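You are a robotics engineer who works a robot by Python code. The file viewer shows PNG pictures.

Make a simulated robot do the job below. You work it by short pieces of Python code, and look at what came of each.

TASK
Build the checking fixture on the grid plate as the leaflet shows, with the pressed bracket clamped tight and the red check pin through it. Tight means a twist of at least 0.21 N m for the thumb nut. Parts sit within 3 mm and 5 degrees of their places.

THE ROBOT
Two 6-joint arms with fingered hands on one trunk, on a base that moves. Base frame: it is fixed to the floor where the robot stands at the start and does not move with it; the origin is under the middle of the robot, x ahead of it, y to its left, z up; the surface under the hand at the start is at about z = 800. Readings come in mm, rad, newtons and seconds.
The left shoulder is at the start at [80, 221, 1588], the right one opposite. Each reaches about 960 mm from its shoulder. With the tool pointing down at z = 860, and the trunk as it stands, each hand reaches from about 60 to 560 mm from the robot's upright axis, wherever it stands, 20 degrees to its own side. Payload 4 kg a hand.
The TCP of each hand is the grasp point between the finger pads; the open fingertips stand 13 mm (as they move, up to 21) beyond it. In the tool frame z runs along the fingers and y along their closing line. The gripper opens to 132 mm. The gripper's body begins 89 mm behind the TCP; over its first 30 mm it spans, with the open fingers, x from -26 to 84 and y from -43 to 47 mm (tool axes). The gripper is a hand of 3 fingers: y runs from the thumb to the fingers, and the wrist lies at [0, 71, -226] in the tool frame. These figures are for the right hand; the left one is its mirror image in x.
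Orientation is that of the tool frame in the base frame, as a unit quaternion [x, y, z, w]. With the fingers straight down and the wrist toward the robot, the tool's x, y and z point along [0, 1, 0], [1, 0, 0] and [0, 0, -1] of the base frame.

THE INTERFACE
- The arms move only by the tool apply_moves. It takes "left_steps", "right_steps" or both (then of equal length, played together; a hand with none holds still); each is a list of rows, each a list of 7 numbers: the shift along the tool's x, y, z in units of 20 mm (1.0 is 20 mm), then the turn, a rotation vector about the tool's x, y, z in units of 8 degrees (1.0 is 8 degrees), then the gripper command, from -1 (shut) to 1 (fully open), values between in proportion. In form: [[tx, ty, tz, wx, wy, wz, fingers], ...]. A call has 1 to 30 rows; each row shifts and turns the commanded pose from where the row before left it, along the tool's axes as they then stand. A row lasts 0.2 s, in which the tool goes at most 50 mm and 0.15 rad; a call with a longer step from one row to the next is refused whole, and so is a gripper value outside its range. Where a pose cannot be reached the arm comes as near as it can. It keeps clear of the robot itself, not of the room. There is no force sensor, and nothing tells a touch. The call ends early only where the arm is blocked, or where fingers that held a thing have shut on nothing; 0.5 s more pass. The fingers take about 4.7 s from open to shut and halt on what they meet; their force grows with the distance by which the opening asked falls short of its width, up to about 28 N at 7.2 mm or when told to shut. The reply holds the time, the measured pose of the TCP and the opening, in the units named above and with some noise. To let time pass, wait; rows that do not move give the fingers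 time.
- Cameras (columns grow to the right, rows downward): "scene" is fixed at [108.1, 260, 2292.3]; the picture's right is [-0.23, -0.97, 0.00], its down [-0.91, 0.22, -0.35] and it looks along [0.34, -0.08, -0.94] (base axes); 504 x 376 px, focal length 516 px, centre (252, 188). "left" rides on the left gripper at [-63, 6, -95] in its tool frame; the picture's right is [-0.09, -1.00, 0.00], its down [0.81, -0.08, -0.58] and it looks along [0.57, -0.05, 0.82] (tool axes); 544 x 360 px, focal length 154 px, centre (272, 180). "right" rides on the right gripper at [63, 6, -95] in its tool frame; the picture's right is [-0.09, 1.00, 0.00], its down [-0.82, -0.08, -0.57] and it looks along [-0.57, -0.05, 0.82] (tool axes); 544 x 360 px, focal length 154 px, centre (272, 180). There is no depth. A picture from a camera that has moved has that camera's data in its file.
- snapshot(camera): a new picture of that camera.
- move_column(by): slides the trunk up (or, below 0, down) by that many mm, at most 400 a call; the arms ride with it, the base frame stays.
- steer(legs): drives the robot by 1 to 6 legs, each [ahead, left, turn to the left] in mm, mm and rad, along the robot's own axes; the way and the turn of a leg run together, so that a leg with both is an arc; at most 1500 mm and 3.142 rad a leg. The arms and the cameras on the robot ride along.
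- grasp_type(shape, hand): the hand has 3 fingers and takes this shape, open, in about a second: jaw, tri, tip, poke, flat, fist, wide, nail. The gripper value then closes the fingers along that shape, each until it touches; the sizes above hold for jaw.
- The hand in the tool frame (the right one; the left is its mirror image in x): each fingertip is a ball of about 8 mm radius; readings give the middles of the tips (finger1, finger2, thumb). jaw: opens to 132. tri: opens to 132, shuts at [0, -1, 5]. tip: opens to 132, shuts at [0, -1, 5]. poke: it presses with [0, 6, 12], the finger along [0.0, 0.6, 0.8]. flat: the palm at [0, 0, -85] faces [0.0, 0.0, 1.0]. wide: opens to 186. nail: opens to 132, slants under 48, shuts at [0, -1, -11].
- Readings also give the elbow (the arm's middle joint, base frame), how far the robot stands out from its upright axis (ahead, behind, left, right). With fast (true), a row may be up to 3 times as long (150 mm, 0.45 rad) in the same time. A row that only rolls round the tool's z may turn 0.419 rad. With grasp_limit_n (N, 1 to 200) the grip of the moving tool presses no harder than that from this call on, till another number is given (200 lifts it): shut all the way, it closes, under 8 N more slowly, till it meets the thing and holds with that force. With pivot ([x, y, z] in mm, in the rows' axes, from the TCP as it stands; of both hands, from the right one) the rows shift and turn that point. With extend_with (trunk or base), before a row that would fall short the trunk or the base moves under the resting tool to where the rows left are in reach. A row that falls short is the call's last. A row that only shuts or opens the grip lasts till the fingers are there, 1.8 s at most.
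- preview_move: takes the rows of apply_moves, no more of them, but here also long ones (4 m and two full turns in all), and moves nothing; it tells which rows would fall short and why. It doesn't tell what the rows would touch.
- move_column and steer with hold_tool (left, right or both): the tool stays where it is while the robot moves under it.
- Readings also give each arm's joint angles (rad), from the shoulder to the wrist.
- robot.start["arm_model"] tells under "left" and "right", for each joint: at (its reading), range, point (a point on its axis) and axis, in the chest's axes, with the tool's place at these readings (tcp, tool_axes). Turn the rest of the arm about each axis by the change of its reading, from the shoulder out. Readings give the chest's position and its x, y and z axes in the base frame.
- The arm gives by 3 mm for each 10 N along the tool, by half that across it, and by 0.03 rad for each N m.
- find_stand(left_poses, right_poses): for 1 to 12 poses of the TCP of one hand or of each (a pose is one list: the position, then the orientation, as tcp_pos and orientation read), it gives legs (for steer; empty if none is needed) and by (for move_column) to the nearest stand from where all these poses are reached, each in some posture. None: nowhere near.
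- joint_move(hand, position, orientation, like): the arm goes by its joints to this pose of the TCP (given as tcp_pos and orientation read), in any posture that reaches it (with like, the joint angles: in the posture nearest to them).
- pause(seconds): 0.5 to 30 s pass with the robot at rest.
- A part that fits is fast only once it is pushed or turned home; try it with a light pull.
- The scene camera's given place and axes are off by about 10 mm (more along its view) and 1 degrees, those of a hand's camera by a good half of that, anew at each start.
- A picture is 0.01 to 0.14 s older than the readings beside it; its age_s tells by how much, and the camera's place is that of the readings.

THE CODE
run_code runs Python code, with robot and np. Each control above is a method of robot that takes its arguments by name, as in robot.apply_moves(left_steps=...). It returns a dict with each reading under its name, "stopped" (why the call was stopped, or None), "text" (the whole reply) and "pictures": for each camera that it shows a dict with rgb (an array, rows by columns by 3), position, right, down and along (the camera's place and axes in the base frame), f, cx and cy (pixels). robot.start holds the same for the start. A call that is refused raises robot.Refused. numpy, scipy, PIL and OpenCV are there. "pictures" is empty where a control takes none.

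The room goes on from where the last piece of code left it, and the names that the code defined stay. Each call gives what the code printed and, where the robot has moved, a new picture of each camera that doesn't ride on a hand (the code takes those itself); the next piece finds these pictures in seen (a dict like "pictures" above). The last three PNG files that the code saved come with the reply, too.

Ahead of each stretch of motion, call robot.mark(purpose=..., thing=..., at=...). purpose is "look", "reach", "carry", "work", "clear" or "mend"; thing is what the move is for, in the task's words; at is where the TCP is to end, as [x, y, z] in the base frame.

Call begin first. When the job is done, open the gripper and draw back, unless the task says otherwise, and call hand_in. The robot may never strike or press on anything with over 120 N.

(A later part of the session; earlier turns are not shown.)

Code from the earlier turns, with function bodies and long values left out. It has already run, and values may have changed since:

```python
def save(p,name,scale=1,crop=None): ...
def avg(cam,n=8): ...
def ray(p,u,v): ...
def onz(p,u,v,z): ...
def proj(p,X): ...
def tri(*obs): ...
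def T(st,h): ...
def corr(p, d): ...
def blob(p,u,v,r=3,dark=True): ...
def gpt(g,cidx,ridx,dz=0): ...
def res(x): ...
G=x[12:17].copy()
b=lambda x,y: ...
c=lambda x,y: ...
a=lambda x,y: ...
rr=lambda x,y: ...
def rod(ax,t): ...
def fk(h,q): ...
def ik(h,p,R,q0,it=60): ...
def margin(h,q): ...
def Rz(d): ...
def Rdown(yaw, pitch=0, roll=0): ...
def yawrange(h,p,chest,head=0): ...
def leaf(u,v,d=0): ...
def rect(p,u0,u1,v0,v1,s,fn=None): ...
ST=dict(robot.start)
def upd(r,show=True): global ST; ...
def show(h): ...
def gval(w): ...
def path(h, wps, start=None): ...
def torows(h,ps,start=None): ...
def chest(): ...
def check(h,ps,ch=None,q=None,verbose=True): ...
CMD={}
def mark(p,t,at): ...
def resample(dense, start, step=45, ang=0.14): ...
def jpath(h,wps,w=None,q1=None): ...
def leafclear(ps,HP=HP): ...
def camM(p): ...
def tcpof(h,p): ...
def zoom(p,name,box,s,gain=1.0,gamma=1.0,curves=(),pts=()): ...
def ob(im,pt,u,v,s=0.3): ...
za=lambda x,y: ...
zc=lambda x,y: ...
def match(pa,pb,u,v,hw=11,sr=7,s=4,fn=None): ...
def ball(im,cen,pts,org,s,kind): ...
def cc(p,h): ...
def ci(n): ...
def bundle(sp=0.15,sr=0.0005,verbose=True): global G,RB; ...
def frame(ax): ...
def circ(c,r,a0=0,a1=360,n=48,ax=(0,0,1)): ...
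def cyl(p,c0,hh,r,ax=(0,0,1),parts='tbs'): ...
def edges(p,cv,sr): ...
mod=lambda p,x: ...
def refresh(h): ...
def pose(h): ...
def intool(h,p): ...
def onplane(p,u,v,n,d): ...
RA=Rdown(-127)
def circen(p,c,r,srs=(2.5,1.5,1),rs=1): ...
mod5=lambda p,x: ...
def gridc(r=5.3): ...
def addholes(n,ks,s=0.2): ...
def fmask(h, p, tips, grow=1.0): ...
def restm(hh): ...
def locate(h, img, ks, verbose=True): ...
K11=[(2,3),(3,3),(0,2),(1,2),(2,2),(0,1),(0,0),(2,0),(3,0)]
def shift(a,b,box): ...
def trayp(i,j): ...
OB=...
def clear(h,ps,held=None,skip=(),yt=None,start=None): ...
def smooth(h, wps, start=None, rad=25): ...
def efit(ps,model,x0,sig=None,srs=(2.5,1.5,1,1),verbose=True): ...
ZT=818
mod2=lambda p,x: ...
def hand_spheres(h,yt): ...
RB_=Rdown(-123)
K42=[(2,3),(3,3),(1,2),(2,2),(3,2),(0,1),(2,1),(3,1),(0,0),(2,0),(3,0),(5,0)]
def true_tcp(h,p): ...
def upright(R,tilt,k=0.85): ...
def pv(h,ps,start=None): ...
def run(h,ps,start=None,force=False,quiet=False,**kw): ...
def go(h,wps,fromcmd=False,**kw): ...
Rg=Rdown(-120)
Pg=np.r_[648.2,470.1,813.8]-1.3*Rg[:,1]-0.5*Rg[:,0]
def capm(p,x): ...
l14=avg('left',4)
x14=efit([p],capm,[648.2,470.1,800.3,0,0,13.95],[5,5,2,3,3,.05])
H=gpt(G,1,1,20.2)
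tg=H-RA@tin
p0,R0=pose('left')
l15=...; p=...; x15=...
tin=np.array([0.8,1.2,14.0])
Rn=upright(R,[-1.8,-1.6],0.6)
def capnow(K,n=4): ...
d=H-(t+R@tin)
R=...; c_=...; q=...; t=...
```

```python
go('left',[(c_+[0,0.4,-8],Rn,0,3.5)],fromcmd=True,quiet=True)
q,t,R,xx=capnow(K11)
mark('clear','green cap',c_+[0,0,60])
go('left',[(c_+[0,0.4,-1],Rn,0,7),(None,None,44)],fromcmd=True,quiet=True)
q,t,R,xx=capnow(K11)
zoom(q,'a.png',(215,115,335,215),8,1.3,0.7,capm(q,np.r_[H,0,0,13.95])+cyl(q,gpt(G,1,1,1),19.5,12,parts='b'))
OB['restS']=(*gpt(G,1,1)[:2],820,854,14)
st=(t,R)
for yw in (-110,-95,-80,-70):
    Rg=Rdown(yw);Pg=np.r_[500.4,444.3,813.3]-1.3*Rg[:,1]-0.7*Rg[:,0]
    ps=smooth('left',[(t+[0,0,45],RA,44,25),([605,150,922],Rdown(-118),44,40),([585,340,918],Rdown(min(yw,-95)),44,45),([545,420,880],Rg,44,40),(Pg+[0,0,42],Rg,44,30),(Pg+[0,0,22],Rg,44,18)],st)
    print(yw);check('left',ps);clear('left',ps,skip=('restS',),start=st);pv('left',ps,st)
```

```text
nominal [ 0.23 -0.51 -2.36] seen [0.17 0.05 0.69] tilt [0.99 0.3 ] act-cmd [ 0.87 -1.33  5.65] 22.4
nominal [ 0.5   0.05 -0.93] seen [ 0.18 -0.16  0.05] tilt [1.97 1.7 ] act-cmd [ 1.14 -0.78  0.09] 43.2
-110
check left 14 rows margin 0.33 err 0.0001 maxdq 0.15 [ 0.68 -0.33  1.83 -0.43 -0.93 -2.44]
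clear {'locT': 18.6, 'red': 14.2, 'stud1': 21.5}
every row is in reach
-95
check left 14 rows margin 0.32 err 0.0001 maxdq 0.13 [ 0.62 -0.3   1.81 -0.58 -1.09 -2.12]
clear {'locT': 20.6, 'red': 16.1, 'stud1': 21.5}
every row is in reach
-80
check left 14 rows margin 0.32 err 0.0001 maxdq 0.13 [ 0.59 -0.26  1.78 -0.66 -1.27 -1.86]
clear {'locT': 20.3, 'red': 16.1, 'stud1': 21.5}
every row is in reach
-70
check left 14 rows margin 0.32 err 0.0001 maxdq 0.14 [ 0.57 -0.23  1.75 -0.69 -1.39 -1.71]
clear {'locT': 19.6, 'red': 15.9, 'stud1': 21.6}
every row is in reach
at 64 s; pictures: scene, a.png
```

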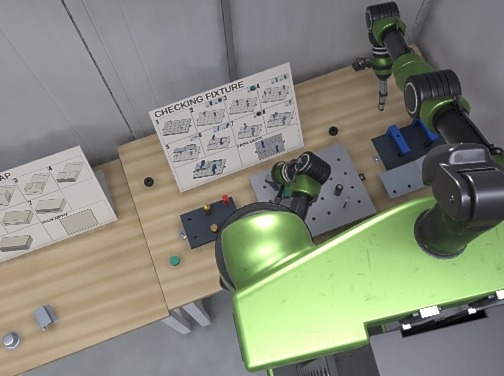

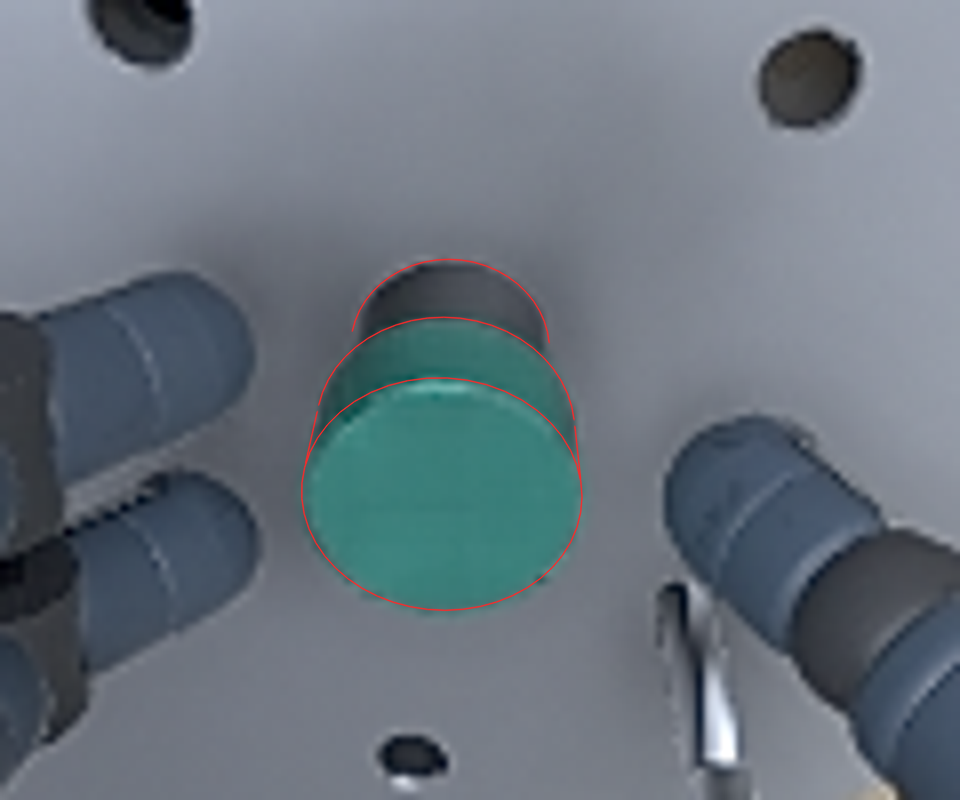

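```python
Rg=Rdown(-110);Pg=np.r_[500.4,444.3,813.3]-1.3*Rg[:,1]-0.7*Rg[:,0]
ps=smooth('left',[(t+[0,0,45],RA,44,25),([605,150,922],Rdown(-118),44,40),([585,340,918],Rg,44,45),([545,420,880],Rg,44,40),(Pg+[0,0,42],Rg,44,30),(Pg+[0,0,22],Rg,44,18)],st)
mark('reach','green cap',Pg);run('left',ps,st)
l16=avg('left',4);p=cc(l16,'left');x_=efit([p],mod5,[500.4,444.3,12.8,13.95,800.3],[5,5,.3,.05,.7])
Pg=np.r_[x_[:2],813.2+(x_[4]-800.3)*.5]-1.3*Rg[:,1]-0.7*Rg[:,0]
r=go('left',[(Pg,Rg,44,9),(None,None,0)],grasp_limit_n=20)
l14=avg('left',4);p=cc(l14,'left');p['mask']=fmask('left',l14,ST['left_fingertips']);t,R=pose('left')
x14=efit([p],capm,[*x_[:2],800.3,0,0,13.95],[5,5,2,3,3,.05]);tin=R.T@(x14[:3]-t);print(tin)
zoom(p,'a.png',(215,125,335,215),8,1.3,0.7,capm(p,x14))
```

```text
check left 14 rows margin 0.33 err 0.0001 maxdq 0.15 [ 0.68 -0.33  1.83 -0.43 -0.93 -2.44]
left t 67.1 p [500.05 446.36 834.36] yaw -110.1 z [-0.001, -0.006, -1.0] w 43.8 tips [[-12.5, 29.6, 4.8], [12.0, 30.0, 4.3], [0.0, -31.5, 4.1]] q [0.679, -0.332, 0.0, 1.84, -0.422, -0.934, -2.445]
   err [-0.14  0.6  -0.94] [-0.37  0.04 -0.11]
fit [499.72 445.17  12.77  13.93 799.94] sd [0.22 0.07 0.2  0.04 0.47] n 92 med 0.09
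check left 4 rows margin 0.57 err 0.0000 maxdq 0.04 [ 0.68 -0.31  1.76 -0.45 -0.87 -2.41]
left t 69.9 p [499.35 446.42 815.4 ] yaw -110.1 z [0.002, 0.002, -1.0] w 20.8 tips [[-11.9, 17.7, 4.6], [11.9, 19.8, 5.2], [-0.2, -15.8, 2.7]] q [0.677, -0.326, 0.0, 1.772, -0.45, -0.873, -2.407]
   err [-0.16 -0.21  2.38] [ 0.12 -0.13 -0.07]
fit [500.65 443.1  800.58   0.2    1.01  13.94] sd [0.35 0.13 0.48 0.7  0.81 0.05] n 56 med 0.15
[ 2.34  2.72 14.82]
at 70 s; pictures: scene, a.png
```

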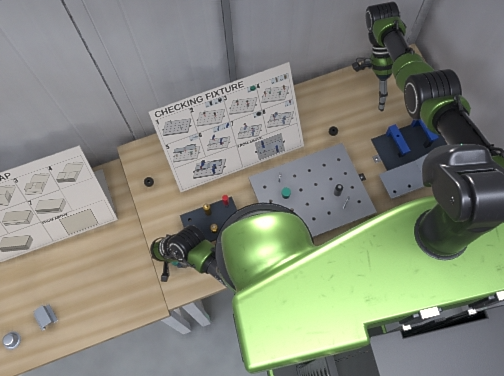

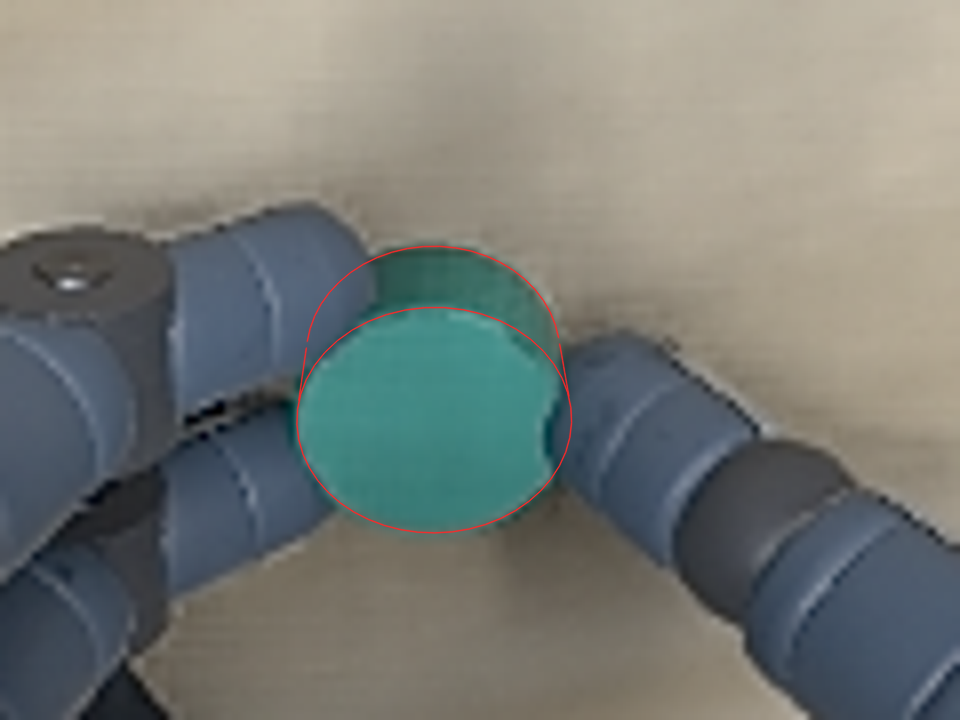

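```python
H=gpt(G,4,2,44.4);tg=H-RB_@tin
mark('carry','green cap',tg)
go('left',[(Pg+[0,0,16],Rg,0,8)],quiet=True,fromcmd=True)
l15=avg('left',4);p=cc(l15,'left');p['mask']=fmask('left',l15,ST['left_fingertips']);t,R=pose('left')
x15=efit([p],capm,np.r_[t+R@tin,0,0,13.95],[5,5,1,5,5,.05]);print(R.T@(x15[:3]-t),ST['left_width'])
if np.hypot(*x15[3:5])<6 and ST['left_width']>19:
    ps=smooth('left',[(t+[5,0,30],Rg,0,25),([548,420,885],Rg,0,35),([585,340,922],Rg,0,42),([600,150,925],Rdown(-120),0,45),(tg+[14,35,48],RA,0,42),(tg+[0,0,32],RB_,0,22),(tg+[0,0,14],RB_,0,14)])
    if clear('left',ps,np.array([[0,1,8,15]]),skip=('restT',),yt=17)>4.5:
        run('left',ps)
        l15=avg('left',4);p,t,R=locate('left',l15,K42);p['mask']=fmask('left',l15,ST['left_fingertips'])
        x15=efit([p],capm,np.r_[t+R@tin,0,0,13.95],[5,5,1,5,5,.05]);print(R.T@(x15[:3]-t),x15[:3]-H)
zoom(p,'a.png',(215,115,335,215),8,1.3,0.7,capm(p,x15)+cyl(p,gpt(G,4,2,1),43.5,12,parts='bs'));zoom(p,'b.png',(0,0,544,360),2.5,1.1,0.8)
```

```text
fit [498.45 442.01 815.43   2.24   1.    13.94] sd [0.35 0.14 0.48 0.72 0.85 0.05] n 55 med 0.19
[ 1.74  2.98 14.77] 20.8
clear {'locM': 24.9, 'locT': 20.7, 'red': 20.8, 'stud2': 7.8}
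check left 17 rows margin 0.13 err 0.0001 maxdq 0.15 [-0.91  0.19  1.47 -0.68 -1.85 -1.37]
left t 75.4 p [596.15 -73.31 891.93] yaw -122.7 z [0.0, -0.004, -1.0] w 21.5 tips [[-11.8, 16.5, 4.0], [12.3, 19.0, 4.8], [-0.2, -15.8, 2.7]] q [-0.906, 0.183, 0.0, 1.477, -0.682, -1.852, -1.365]
   err [ 3.62  3.49 -1.3 ] [-0.23 -0.01  0.26]
pose shift [ 0.24 -1.32  0.62] r 5.25
fit [596.19 -77.82 878.07   2.38  -0.87  13.94] sd [0.34 0.16 0.48 0.8  0.76 0.05] n 50 med 0.12
[ 1.52  2.75 14.5 ] [ 3.17  2.53 13.67]
at 75 s; pictures: scene, a.png, b.png
```

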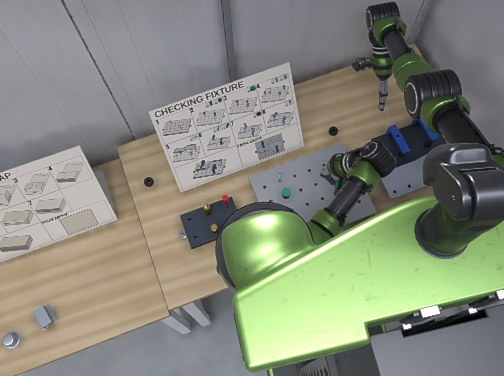

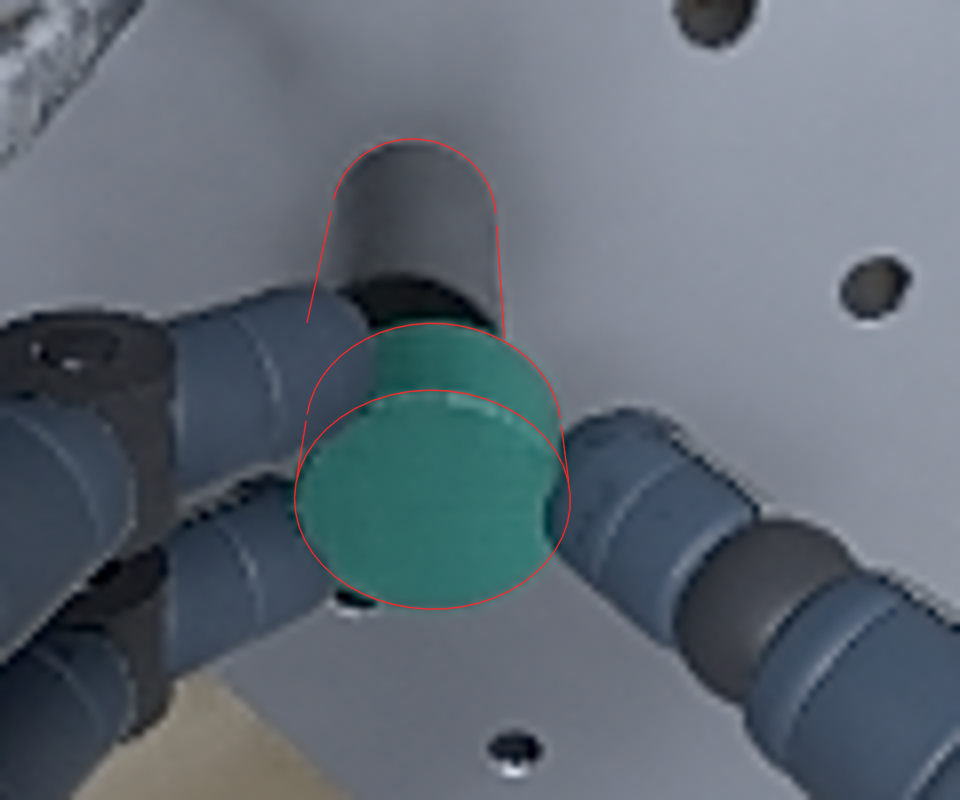

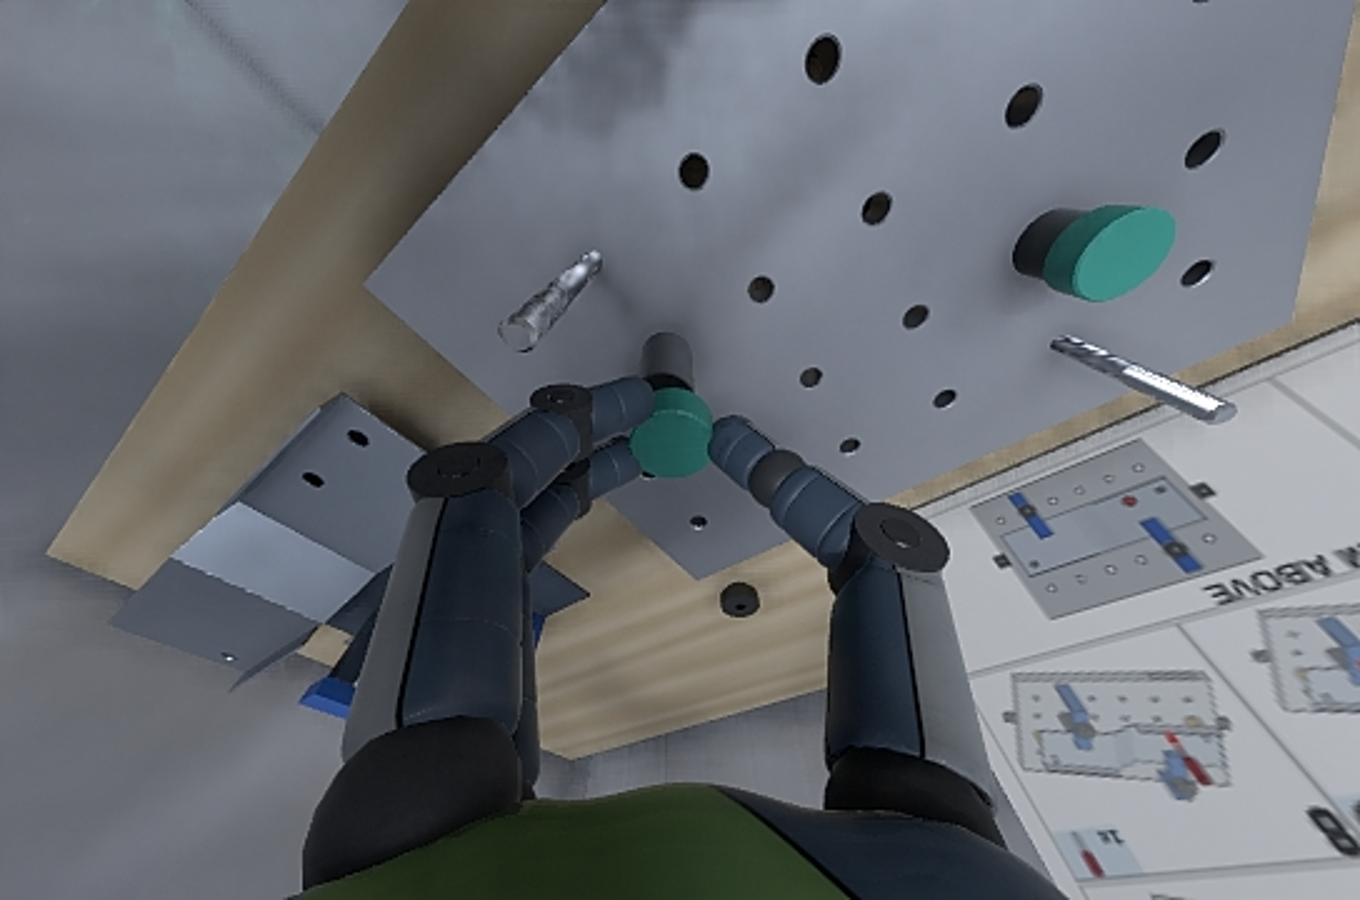

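```python
lcap2=p
tin=np.array([1.6,2.8,14.5]);Rn=upright(R,[2.2,0],0.6);c_=H-Rn@tin
mark('work','green cap',c_)
CMD['left']=(t,R)
go('left',[(c_+[0,0,11],Rn,0,5)],fromcmd=True,quiet=True)
q,t,R,xx=capnow(K42);d=H-(t+R@tin)
if np.hypot(*d[:2])<1.6:
    c_=CMD['left'][0]+d*[.7,.7,1]
    go('left',[(c_+[0,0,8.5],Rn,0,4),(c_+[0,0,-1],Rn,0,3.5)],fromcmd=True,quiet=True)
    q,t,R,xx=capnow(K42)
    if xx[2]-H[2]<3 and np.hypot(*xx[3:5])<4:
        go('left',[(c_+[0,0,-8],Rn,0,3.5)],fromcmd=True,quiet=True);q,t,R,xx=capnow(K42)
        mark('clear','green cap',c_+[0,0,50])
        go('left',[(c_+[0,0,-1],Rn,0,7),(None,None,40)],fromcmd=True,quiet=True);q,t,R,xx=capnow(K42)
zoom(q,'a.png',(215,115,335,215),8,1.3,0.7,capm(q,np.r_[H,0,0,13.95])+cyl(q,gpt(G,4,2,1),43.5,12,parts='b'))
```

```text
nominal [-0.01 -0.37 11.19] seen [-0.57 -0.03 11.93] tilt [ 1.55 -1.31] act-cmd [-0.01 -0.44  0.21] 21.5
nominal [-0.09 -0.24 -0.13] seen [-0.34 -0.08  1.15] tilt [0.64 0.7 ] act-cmd [-0.18 -0.52  1.07] 21.6
nominal [ 0.19 -0.95 -1.85] seen [-0.35 -0.02  1.14] tilt [ 0.81 -0.15] act-cmd [ 0.1  -1.23  6.35] 21.9
nominal [-0.16 -1.86 -0.69] seen [-0.32 -0.13  0.78] tilt [ 0.55 -0.24] act-cmd [-0.22 -2.17  0.51] 39.7
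at 79 s; pictures: scene, a.png
```

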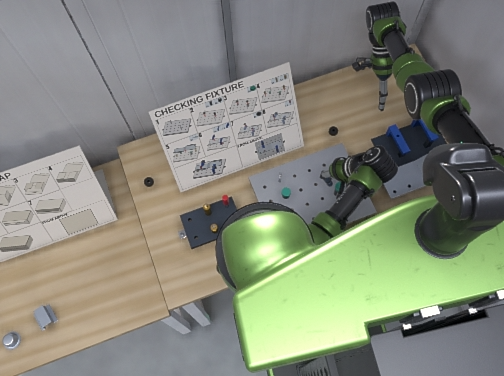

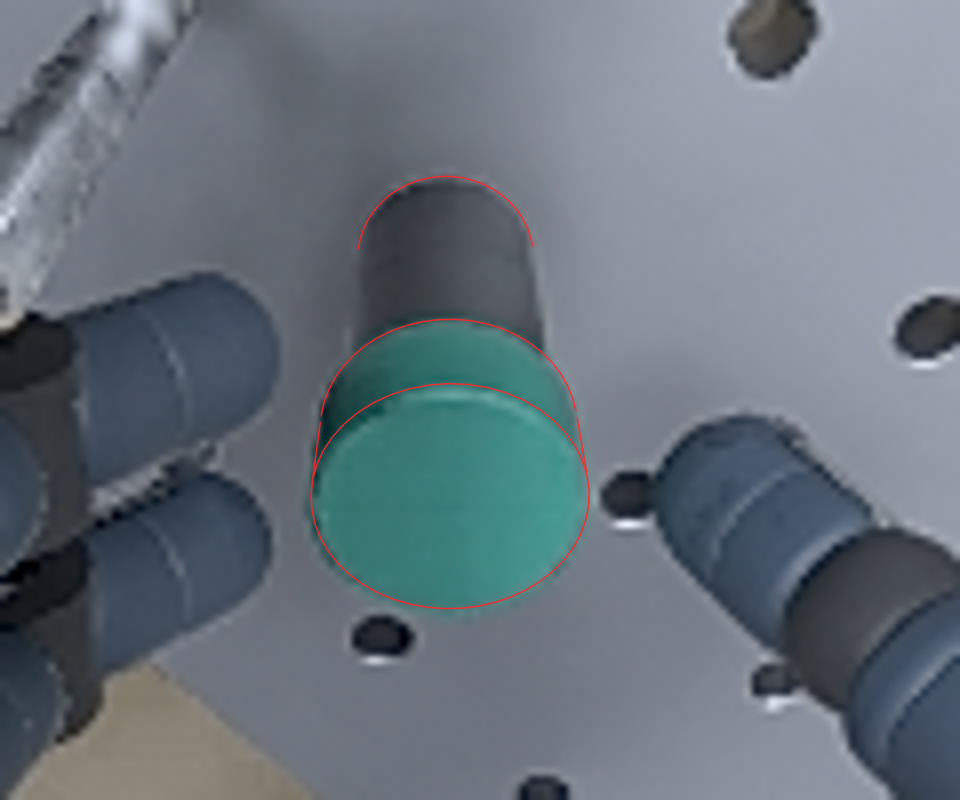

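```python
OB['restT']=(*gpt(G,4,2)[:2],820,878,14)
st=(t+[0,1,0],R);Rg=Rdown(-125)
Pg=np.r_[trayp(0,1)+[-.3,.6],845]-1.8*Rg[:,1]-0.8*Rg[:,0]
ps=smooth('left',[(t+[0,0,35],RB_,40,22),([603,-20,926],RA,40,35),([575,200,925],Rg,40,46),(Pg+[0,-8,72],Rg,40,40),(Pg+[0,0,50],Rg,40,25),(Pg+[0,0,32],Rg,40,16)],st)
if clear('left',ps,skip=('restT',),start=st)>4.5:
    mark('reach','short brass locator',Pg);run('left',ps,st)
    l17=avg('left',4);p=cc(l17,'left');x_=efit([p],mod,np.r_[trayp(0,1),32.3,10],[5,5,1,.3])
    Pg=np.r_[x_[:2],845]-1.8*Rg[:,1]-0.8*Rg[:,0]
    if np.hypot(*(x_[:2]-trayp(0,1)))<2.5:
        r=go('left',[(Pg,Rg,40,11),(None,None,0)],grasp_limit_n=20)
        l18=avg('left',4);p=cc(l18,'left');p['mask']=fmask('left',l18,ST['left_fingertips']);t,R=pose('left')
        x_=efit([p],mod,x_,[5,5,1,.3]);tin=R.T@(np.r_[x_[:2],ZT]-t);print(tin)
    zoom(p,'a.png',(190,90,380,250),6,1.3,0.7,mod(p,x_))
```

```text
clear {'locS': 11.2, 'locM': 13.3, 'locT': 24.8, 'stud2': 7.4}
check left 13 rows margin 0.12 err 0.0001 maxdq 0.15 [ 0.14 -0.36  1.98 -0.54 -1.16 -2.22]
left t 83.2 p [562.88 311.81 876.38] yaw -125.2 z [-0.004, 0.0, -1.0] w 40.0 tips [[-11.9, 28.3, 4.8], [13.3, 27.9, 4.6], [-0.3, -28.3, 4.1]] q [0.136, -0.368, 0.0, 1.99, -0.539, -1.164, -2.22]
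   err [ 0.69  0.16 -0.62] [ 0.03  0.21 -0.22]
fit [563.07 308.06  32.38  10.12] sd [0.12 0.09 0.28 0.05] n 91 med 0.11
check left 4 rows margin 0.62 err 0.0000 maxdq 0.05 [ 0.13 -0.35  1.88 -0.56 -1.09 -2.16]
left t 86.0 p [562.06 309.6  845.94] yaw -124.7 z [0.002, -0.005, -1.0] w 12.6 tips [[-12.0, 12.3, 5.2], [11.5, 11.1, 5.8], [0.7, -13.9, 3.0]] q [0.127, -0.36, 0.0, 1.89, -0.567, -1.093, -2.149]
   err [-1.39 -0.4   0.94] [-0.27 -0.1   0.28]
fit [562.29 307.89  32.92  10.12] sd [0.15 0.08 0.23 0.06] n 60 med 0.14
[ 1.05  1.19 27.95]
at 86 s; pictures: scene, a.png
```

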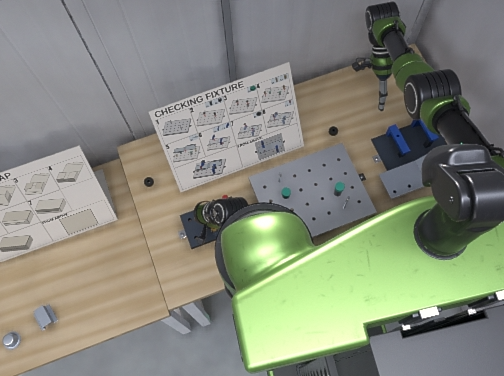

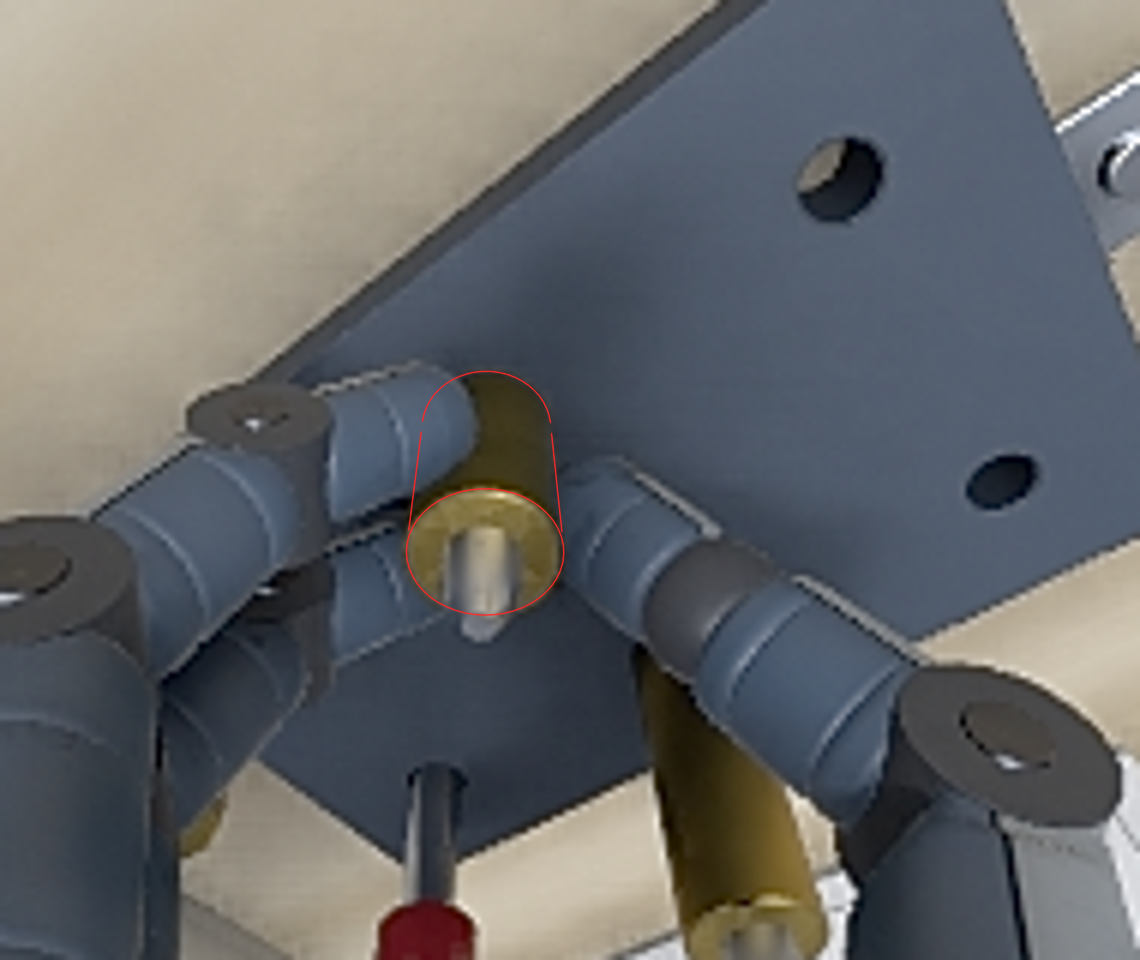

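```python
def locm(hh):
    def m(p,x): return cyl(p,x[:3],hh,x[5],[x[3]/57.3,x[4]/57.3,1])
    return m
OB['locM']=(*trayp(0,2),818,879,10)
H=gpt(G,0,2,0.7);tg=H-Rg@tin
p0,R0=pose('left')
ps=smooth('left',[(p0+[0,0,22],Rg,0,8),(p0+[2,0,88],Rg,0,28),([568,200,934],Rg,0,42),(tg+[0,5,62],Rg,0,36),(tg+[0,0,22],Rg,0,16)],rad=18)
held=np.array([[0,2,26,10],[0,2,39,6]])
K02=[(0,3),(1,3),(2,3),(3,3),(3,0),(2,0)]
if clear('left',ps,held,skip=('locS',),yt=13)>5:
    mark('carry','short brass locator',tg);run('left',ps)
    l19=avg('left',4);p=cc(l19,'left');zoom(p,'a.png',(0,0,544,360),2.5,1.1,0.8,gridc());print(shift(l18,l19,(259,172,282,192)))
```

```text
clear {'locM': 8.4, 'locT': 21.7}
check left 13 rows margin 0.36 err 0.0001 maxdq 0.16 [-0.57 -0.24  1.86 -0.7  -1.59 -1.64]
left t 89.1 p [565.01 118.68 870.77] yaw -125.1 z [0.002, 0.008, -1.0] w 12.5 tips [[-12.0, 12.3, 5.2], [11.5, 11.1, 5.8], [0.7, -13.9, 3.0]] q [-0.586, -0.239, 0.0, 1.866, -0.705, -1.599, -1.628]
   err [ 0.87 -0.47  0.12] [ 0.46 -0.12 -0.07]
(np.float64(0.875), np.float64(0.0), 0.72)
at 89 s; pictures: scene, a.png
```

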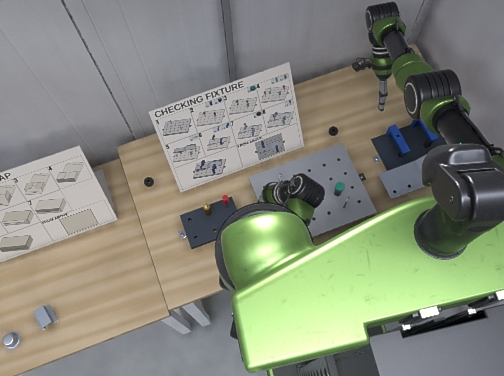

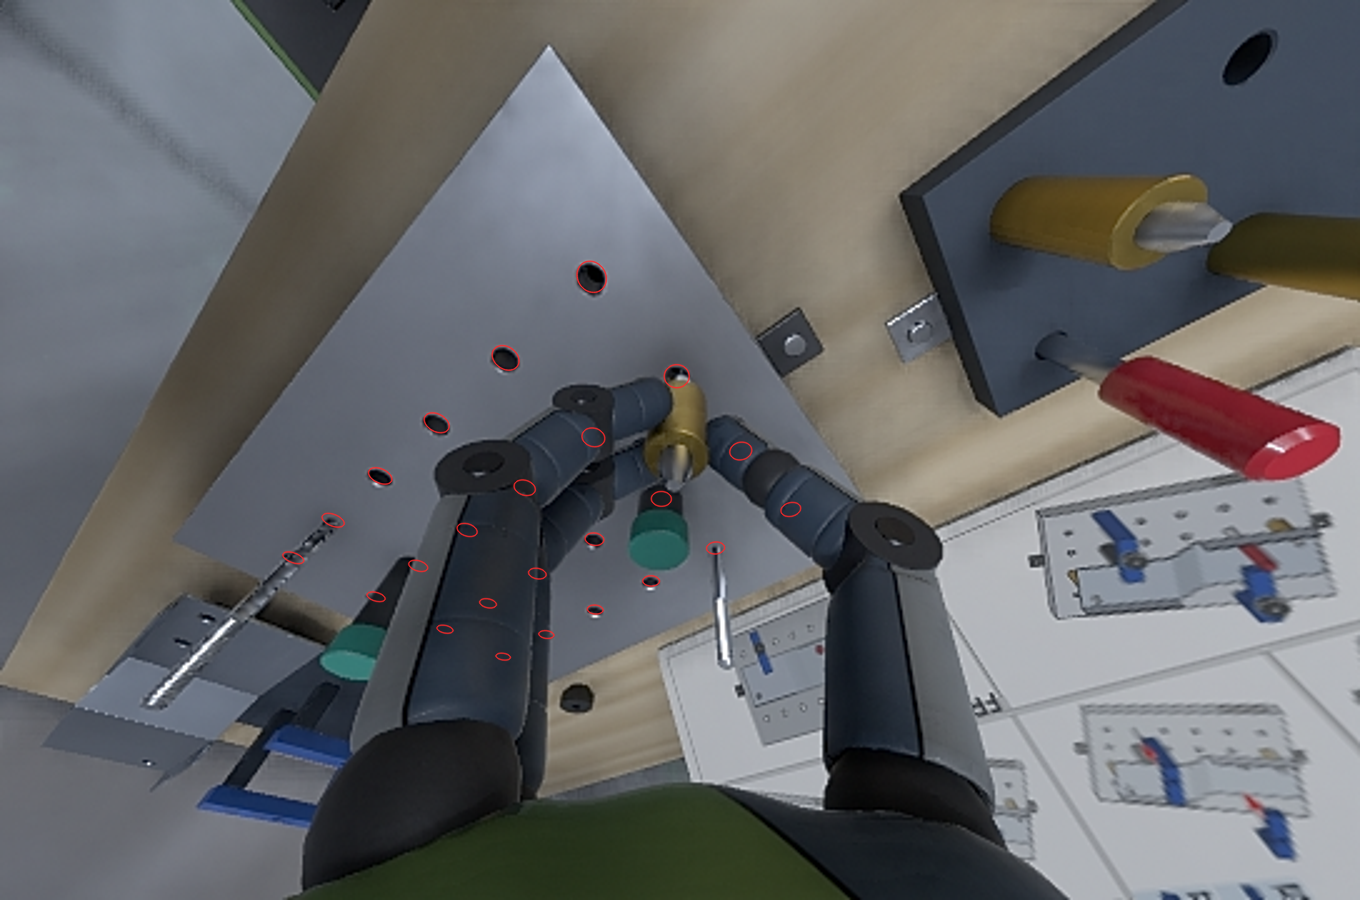

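```python
K02=[(0,3),(1,3),(2,3),(3,3),(2,1),(3,1),(2,0)]
p,t,R=locate('left',l19,K02);p['mask']=fmask('left',l19,ST['left_fingertips']);l19c=p
x19=efit([p],locm(32.5),np.r_[t+R@tin,0,0,10.05],[5,5,.5,2,2,.15],srs=(2,1,.8,.8));print('off',x19[:3]-H,'tool',R.T@(x19[:3]-t))
zoom(p,'a.png',(235,135,305,205),13,1.2,0.7,locm(32.5)(p,x19))
def insert(name,H,K,xfit,t,R,hh,pre=18):
    tin=R.T@(xfit[:3]-t);Rn=upright(R,xfit[3:5],0.75);c_=H-Rn@tin
    def now():
        im_=avg('left',4);q,t,R=locate('left',im_,K,False);q['mask']=fmask('left',im_,ST['left_fingertips'])
        xx=efit([q],locm(hh),np.r_[t+R@tin,0,0,xfit[5]],[5,5,1.5,3,3,.03],srs=(2,1,.8),verbose=False)
        print('nominal',t+R@tin-H,'seen',xx[:3]-H,'tilt',xx[3:5],'act-cmd',t-CMD['left'][0],ST['left_width']);return q,t,R,xx
    mark('work',name,c_);CMD['left']=(t,R)
    go('left',[(c_+[0,0,pre],Rn,0,5)],fromcmd=True,quiet=True)
    q,t,R,xx=now();d=H-(t+R@tin)
    if np.hypot(*d[:2])>1.7: return False,q,t,R,c_,Rn
    c_=CMD['left'][0]+d*[.7,.7,1]
    go('left',[(c_+[0,0,pre-3],Rn,0,4),(c_+[0,0,0],Rn,0,4)],fromcmd=True,quiet=True)
    q,t,R,xx=now()
    if xx[2]-H[2]>4 or np.hypot(*xx[3:5])>4: return False,q,t,R,c_,Rn
    go('left',[(c_+[0,0,-7],Rn,0,3.5)],fromcmd=True,quiet=True);q,t,R,xx=now()
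    return True,q,t,R,c_,Rn
ok,q,t,R,c_,Rn=insert('short brass locator',H,K02,x19,t,R,32.5)
zoom(q,'b.png',(235,135,305,205),13,1.2,0.7,locm(32.5)(q,np.r_[H,0,0,10]))
```

```text
pose shift [-0.54  0.62 -0.47] r 5.20
fit [564.97 118.92 842.27   0.83  -3.89   9.99] sd [0.28 0.18 0.46 0.34 0.28 0.07] n 57 med 0.16
off [ 0.65  1.35 21.57] tool [ 0.7   0.24 28.03]
nominal [-0.42 -0.63 17.94] seen [-0.84 -0.5  18.48] tilt [ 0.42 -0.78] act-cmd [-0.27 -0.52 -0.06] 12.5
nominal [0.65 0.46 0.14] seen [ 0.81 -0.17 -0.  ] tilt [0.55 0.6 ] act-cmd [0.53 0.16 0.08] 12.5
nominal [ 1.56 -0.78 -3.27] seen [ 0.41 -0.23 -0.9 ] tilt [ 1.15 -1.2 ] act-cmd [ 1.28 -1.01  3.65] 12.7
at 92 s; pictures: scene, a.png, b.png
```

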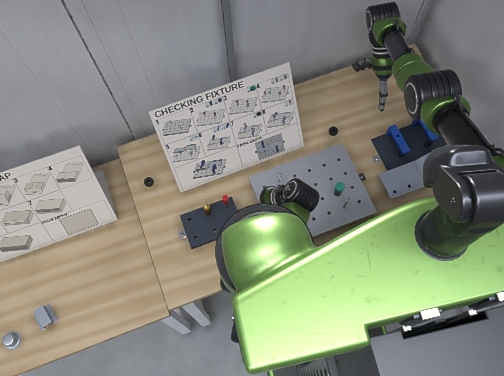

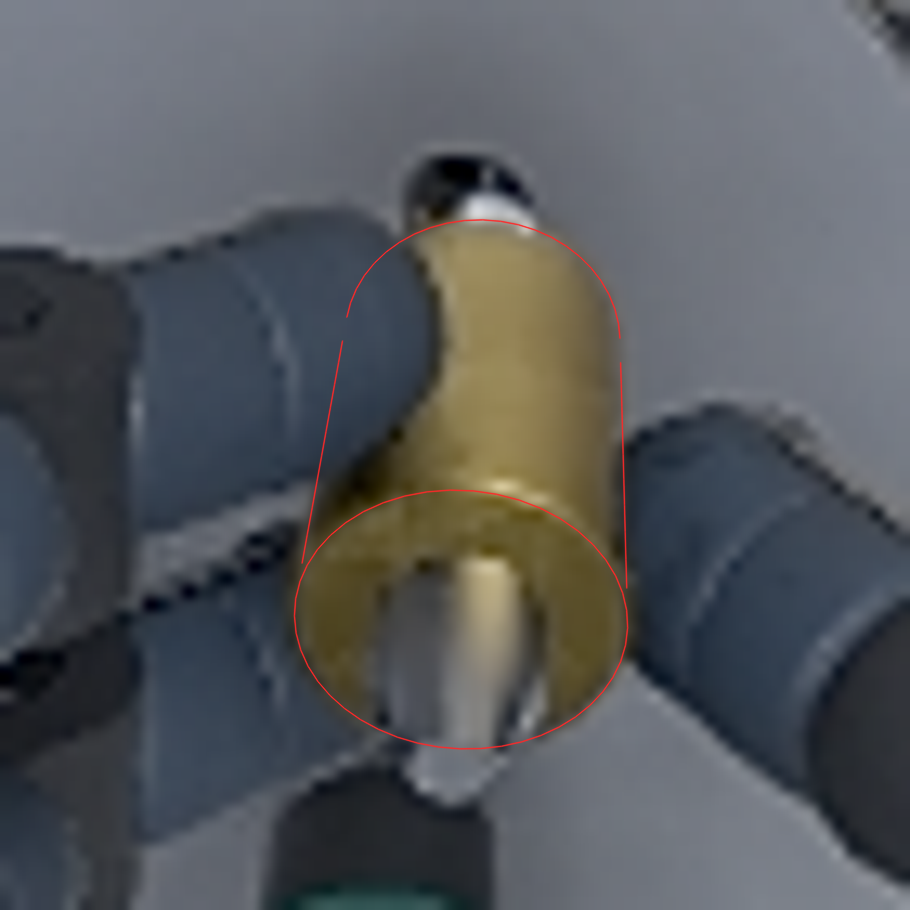

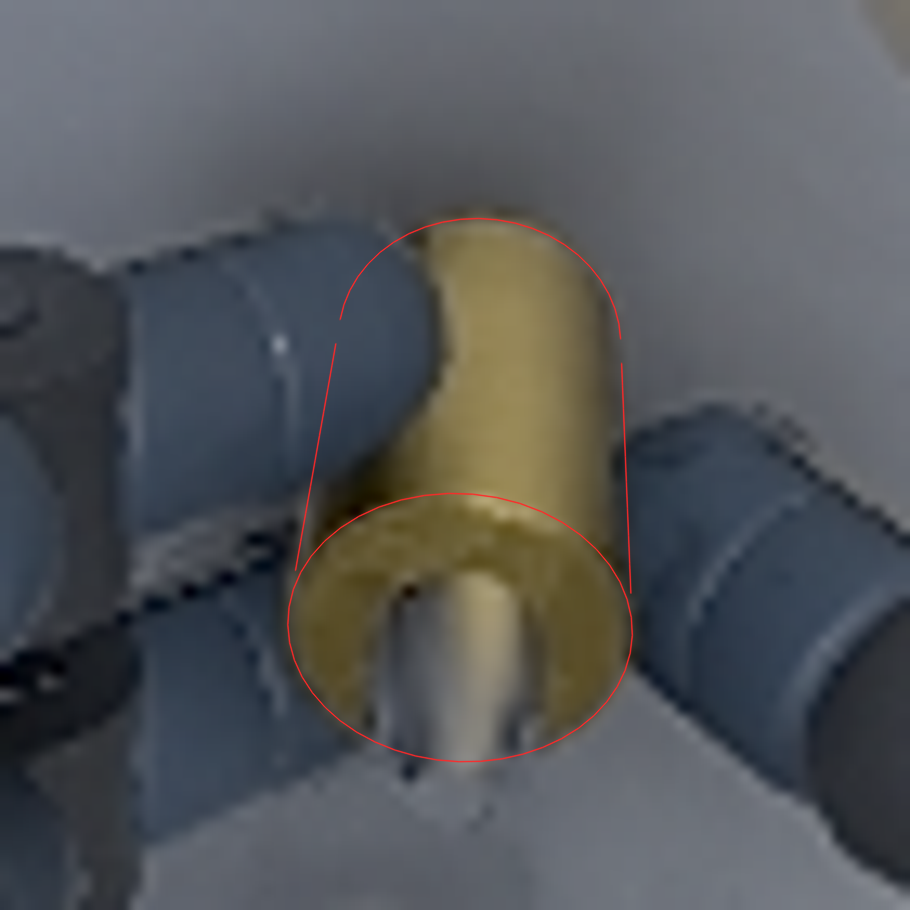

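```python
mark('clear','short brass locator',c_+[0,0,50])
go('left',[(c_+[0,0,-2],Rn,0,7),(None,None,38)],fromcmd=True,quiet=True)
im_=avg('left',4);q,t,R=locate('left',im_,K02);efit([q],locm(32.5),np.r_[H,0,0,10],[5,5,1.5,3,3,.03]);print(H,ST['left_width'])
OB['locS']=(*gpt(G,0,2)[:2],820,870,10);OB['locT']=(*trayp(1,1),818,892,10)
st=(t,R);Rg=Rdown(-130)
Pg=np.r_[trayp(1,1),861]-1.2*Rg[:,1]-0.8*Rg[:,0]
ps=smooth('left',[(t+[0,0,50],RA,38,22),([572,160,922],RA,38,35),(Pg+[-8,-20,68],Rg,38,42),(Pg+[0,0,50],Rg,38,22)],st)
if clear('left',ps,skip=('locS',),start=st)>4.5:
    mark('reach','tall brass locator',Pg);run('left',ps,st)
    l17=avg('left',4);p=cc(l17,'left');x_=efit([p],mod,np.r_[trayp(1,1),57,10],[5,5,1,.3],srs=(3.5,2,1,1))
    Pg=np.r_[x_[:2],861]-1.2*Rg[:,1]-0.8*Rg[:,0]
    if np.hypot(*(x_[:2]-trayp(1,1)))<2.5 and clear('left',path('left',[(Pg,Rg,38,13)]),skip=('locT',))>4:
        r=go('left',[(Pg,Rg,38,13),(None,None,0)],grasp_limit_n=20)
        l18=avg('left',4);p=cc(l18,'left');p['mask']=fmask('left',l18,ST['left_fingertips']);t,R=pose('left')
        x_=efit([p],mod,x_,[5,5,1,.3]);tin=R.T@(np.r_[x_[:2],ZT]-t);print(tin)
    zoom(p,'a.png',(190,90,380,250),6,1.3,0.7,mod(p,x_))
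```

```text
pose shift [ 0.91 -0.1  -0.43] r 5.07
fit [564.96 117.18 819.48   1.72  -1.37   9.99] sd [0.21 0.16 0.38 0.26 0.23 0.03] n 90 med 0.16
[564.32 117.57 820.7 ] 37.4
clear {'locT': 14.3, 'red': 17.9}
check left 9 rows margin 0.40 err 0.0001 maxdq 0.14 [ 0.15 -0.21  1.96 -0.47 -1.22 -2.38]
left t 95.8 p [622.57 319.43 912.46] yaw -129.9 z [-0.001, -0.001, -1.0] w 37.3 tips [[-11.7, 26.5, 4.8], [11.8, 26.7, 5.4], [0.5, -27.7, 4.6]] q [0.145, -0.216, 0.0, 1.97, -0.473, -1.234, -2.374]
   err [0.92 0.27 1.46] [-0.03  0.07  0.1 ]
fit [621.97 317.48  57.04  10.  ] sd [0.12 0.09 0.32 0.06] n 91 med 0.09
clear {'locM': 22.7, 'red': 12.4}
check left 5 rows margin 0.64 err 0.0000 maxdq 0.04 [ 0.15 -0.21  1.81 -0.5  -1.1  -2.31]
left t 98.7 p [620.66 317.4  859.59] yaw -129.9 z [-0.001, 0.001, -1.0] w 11.3 tips [[-11.8, 12.0, 4.6], [12.8, 13.9, 4.2], [-0.4, -13.4, 3.8]] q [0.141, -0.22, 0.0, 1.822, -0.508, -1.1, -2.292]
   err [-1.47 -1.51 -1.41] [0.07 0.07 0.1 ]
fit [621.02 316.34  58.15   9.04] sd [0.13 0.11 0.21 0.08] n 58 med 0.18
[ 1.04  0.59 41.59]
at 99 s; pictures: scene, a.png
```

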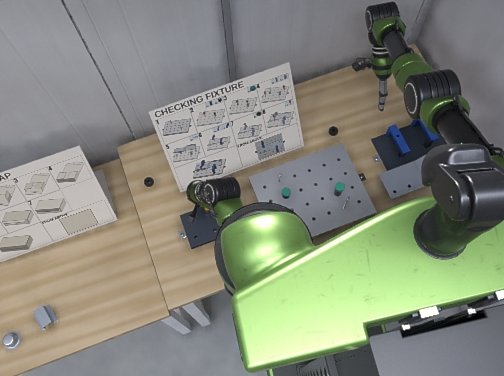

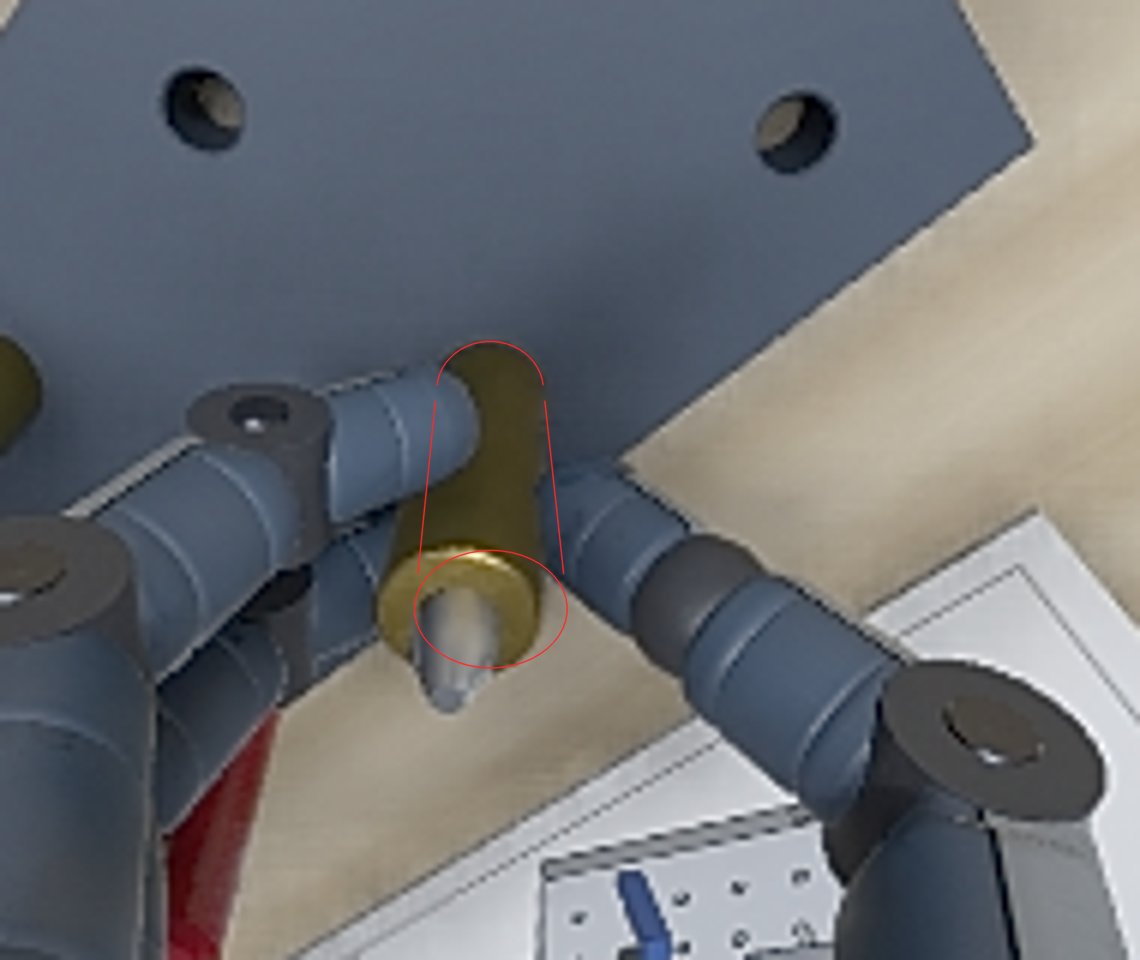

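```python
x18=efit([p],locm(57),np.r_[621.2,316.8,818,4*R[0,1],4*R[1,1],10],[5,5,.5,3,3,.1]);tin=R.T@(x18[:3]-t);print(tin)
ax=np.r_[x18[3:5]/57.3,1];axt=R.T@ax
Ru=upright(R,x18[3:5],1.0)
H=gpt(G,5,1,0.5);tg=H-Ru@tin
ps=smooth('left',[(t+ax*22,R,0,8),(t+[0,0,108],Ru,0,30),([622,215,968],Ru,0,45),(tg+[-5,45,75],Ru,0,42),(tg+[0,0,50],Ru,0,25),(tg+[0,0,24],Ru,0,14)],rad=18)
held=np.array([[0,2,40,10],[0,0,53,6]])
if clear('left',ps,held,skip=('locT',),yt=13)>5:
    mark('carry','tall brass locator',tg);run('left',ps)
    l20=avg('left',4);p=cc(l20,'left');zoom(p,'a.png',(0,0,544,360),3,1.1,0.8,gridc());print(shift(l18,l20,(253,182,280,205)))
```

```text
fit [621.62 315.59 818.26  -1.46  -3.31  10.01] sd [0.23 0.19 0.42 0.17 0.18 0.06] n 74 med 0.12
[ 1.97  0.78 41.33]
clear {'red': 11.8}
check left 19 rows margin 0.23 err 0.0001 maxdq 0.14 [-0.85  0.34  1.25 -0.63 -1.66 -1.45]
left t 103.8 p [ 650.37 -117.38  886.07] yaw -129.8 z [-0.023, -0.054, -0.998] w 11.3 tips [[-11.1, 10.2, 5.5], [12.8, 13.9, 4.2], [-0.4, -13.4, 3.8]] q [-0.857, 0.335, 0.0, 1.26, -0.639, -1.674, -1.443]
   err [0.6  1.09 0.39] [ 0.16 -0.19  0.13]
(np.float64(0.75), np.float64(0.0), 0.83)
at 104 s; pictures: scene, a.png
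```

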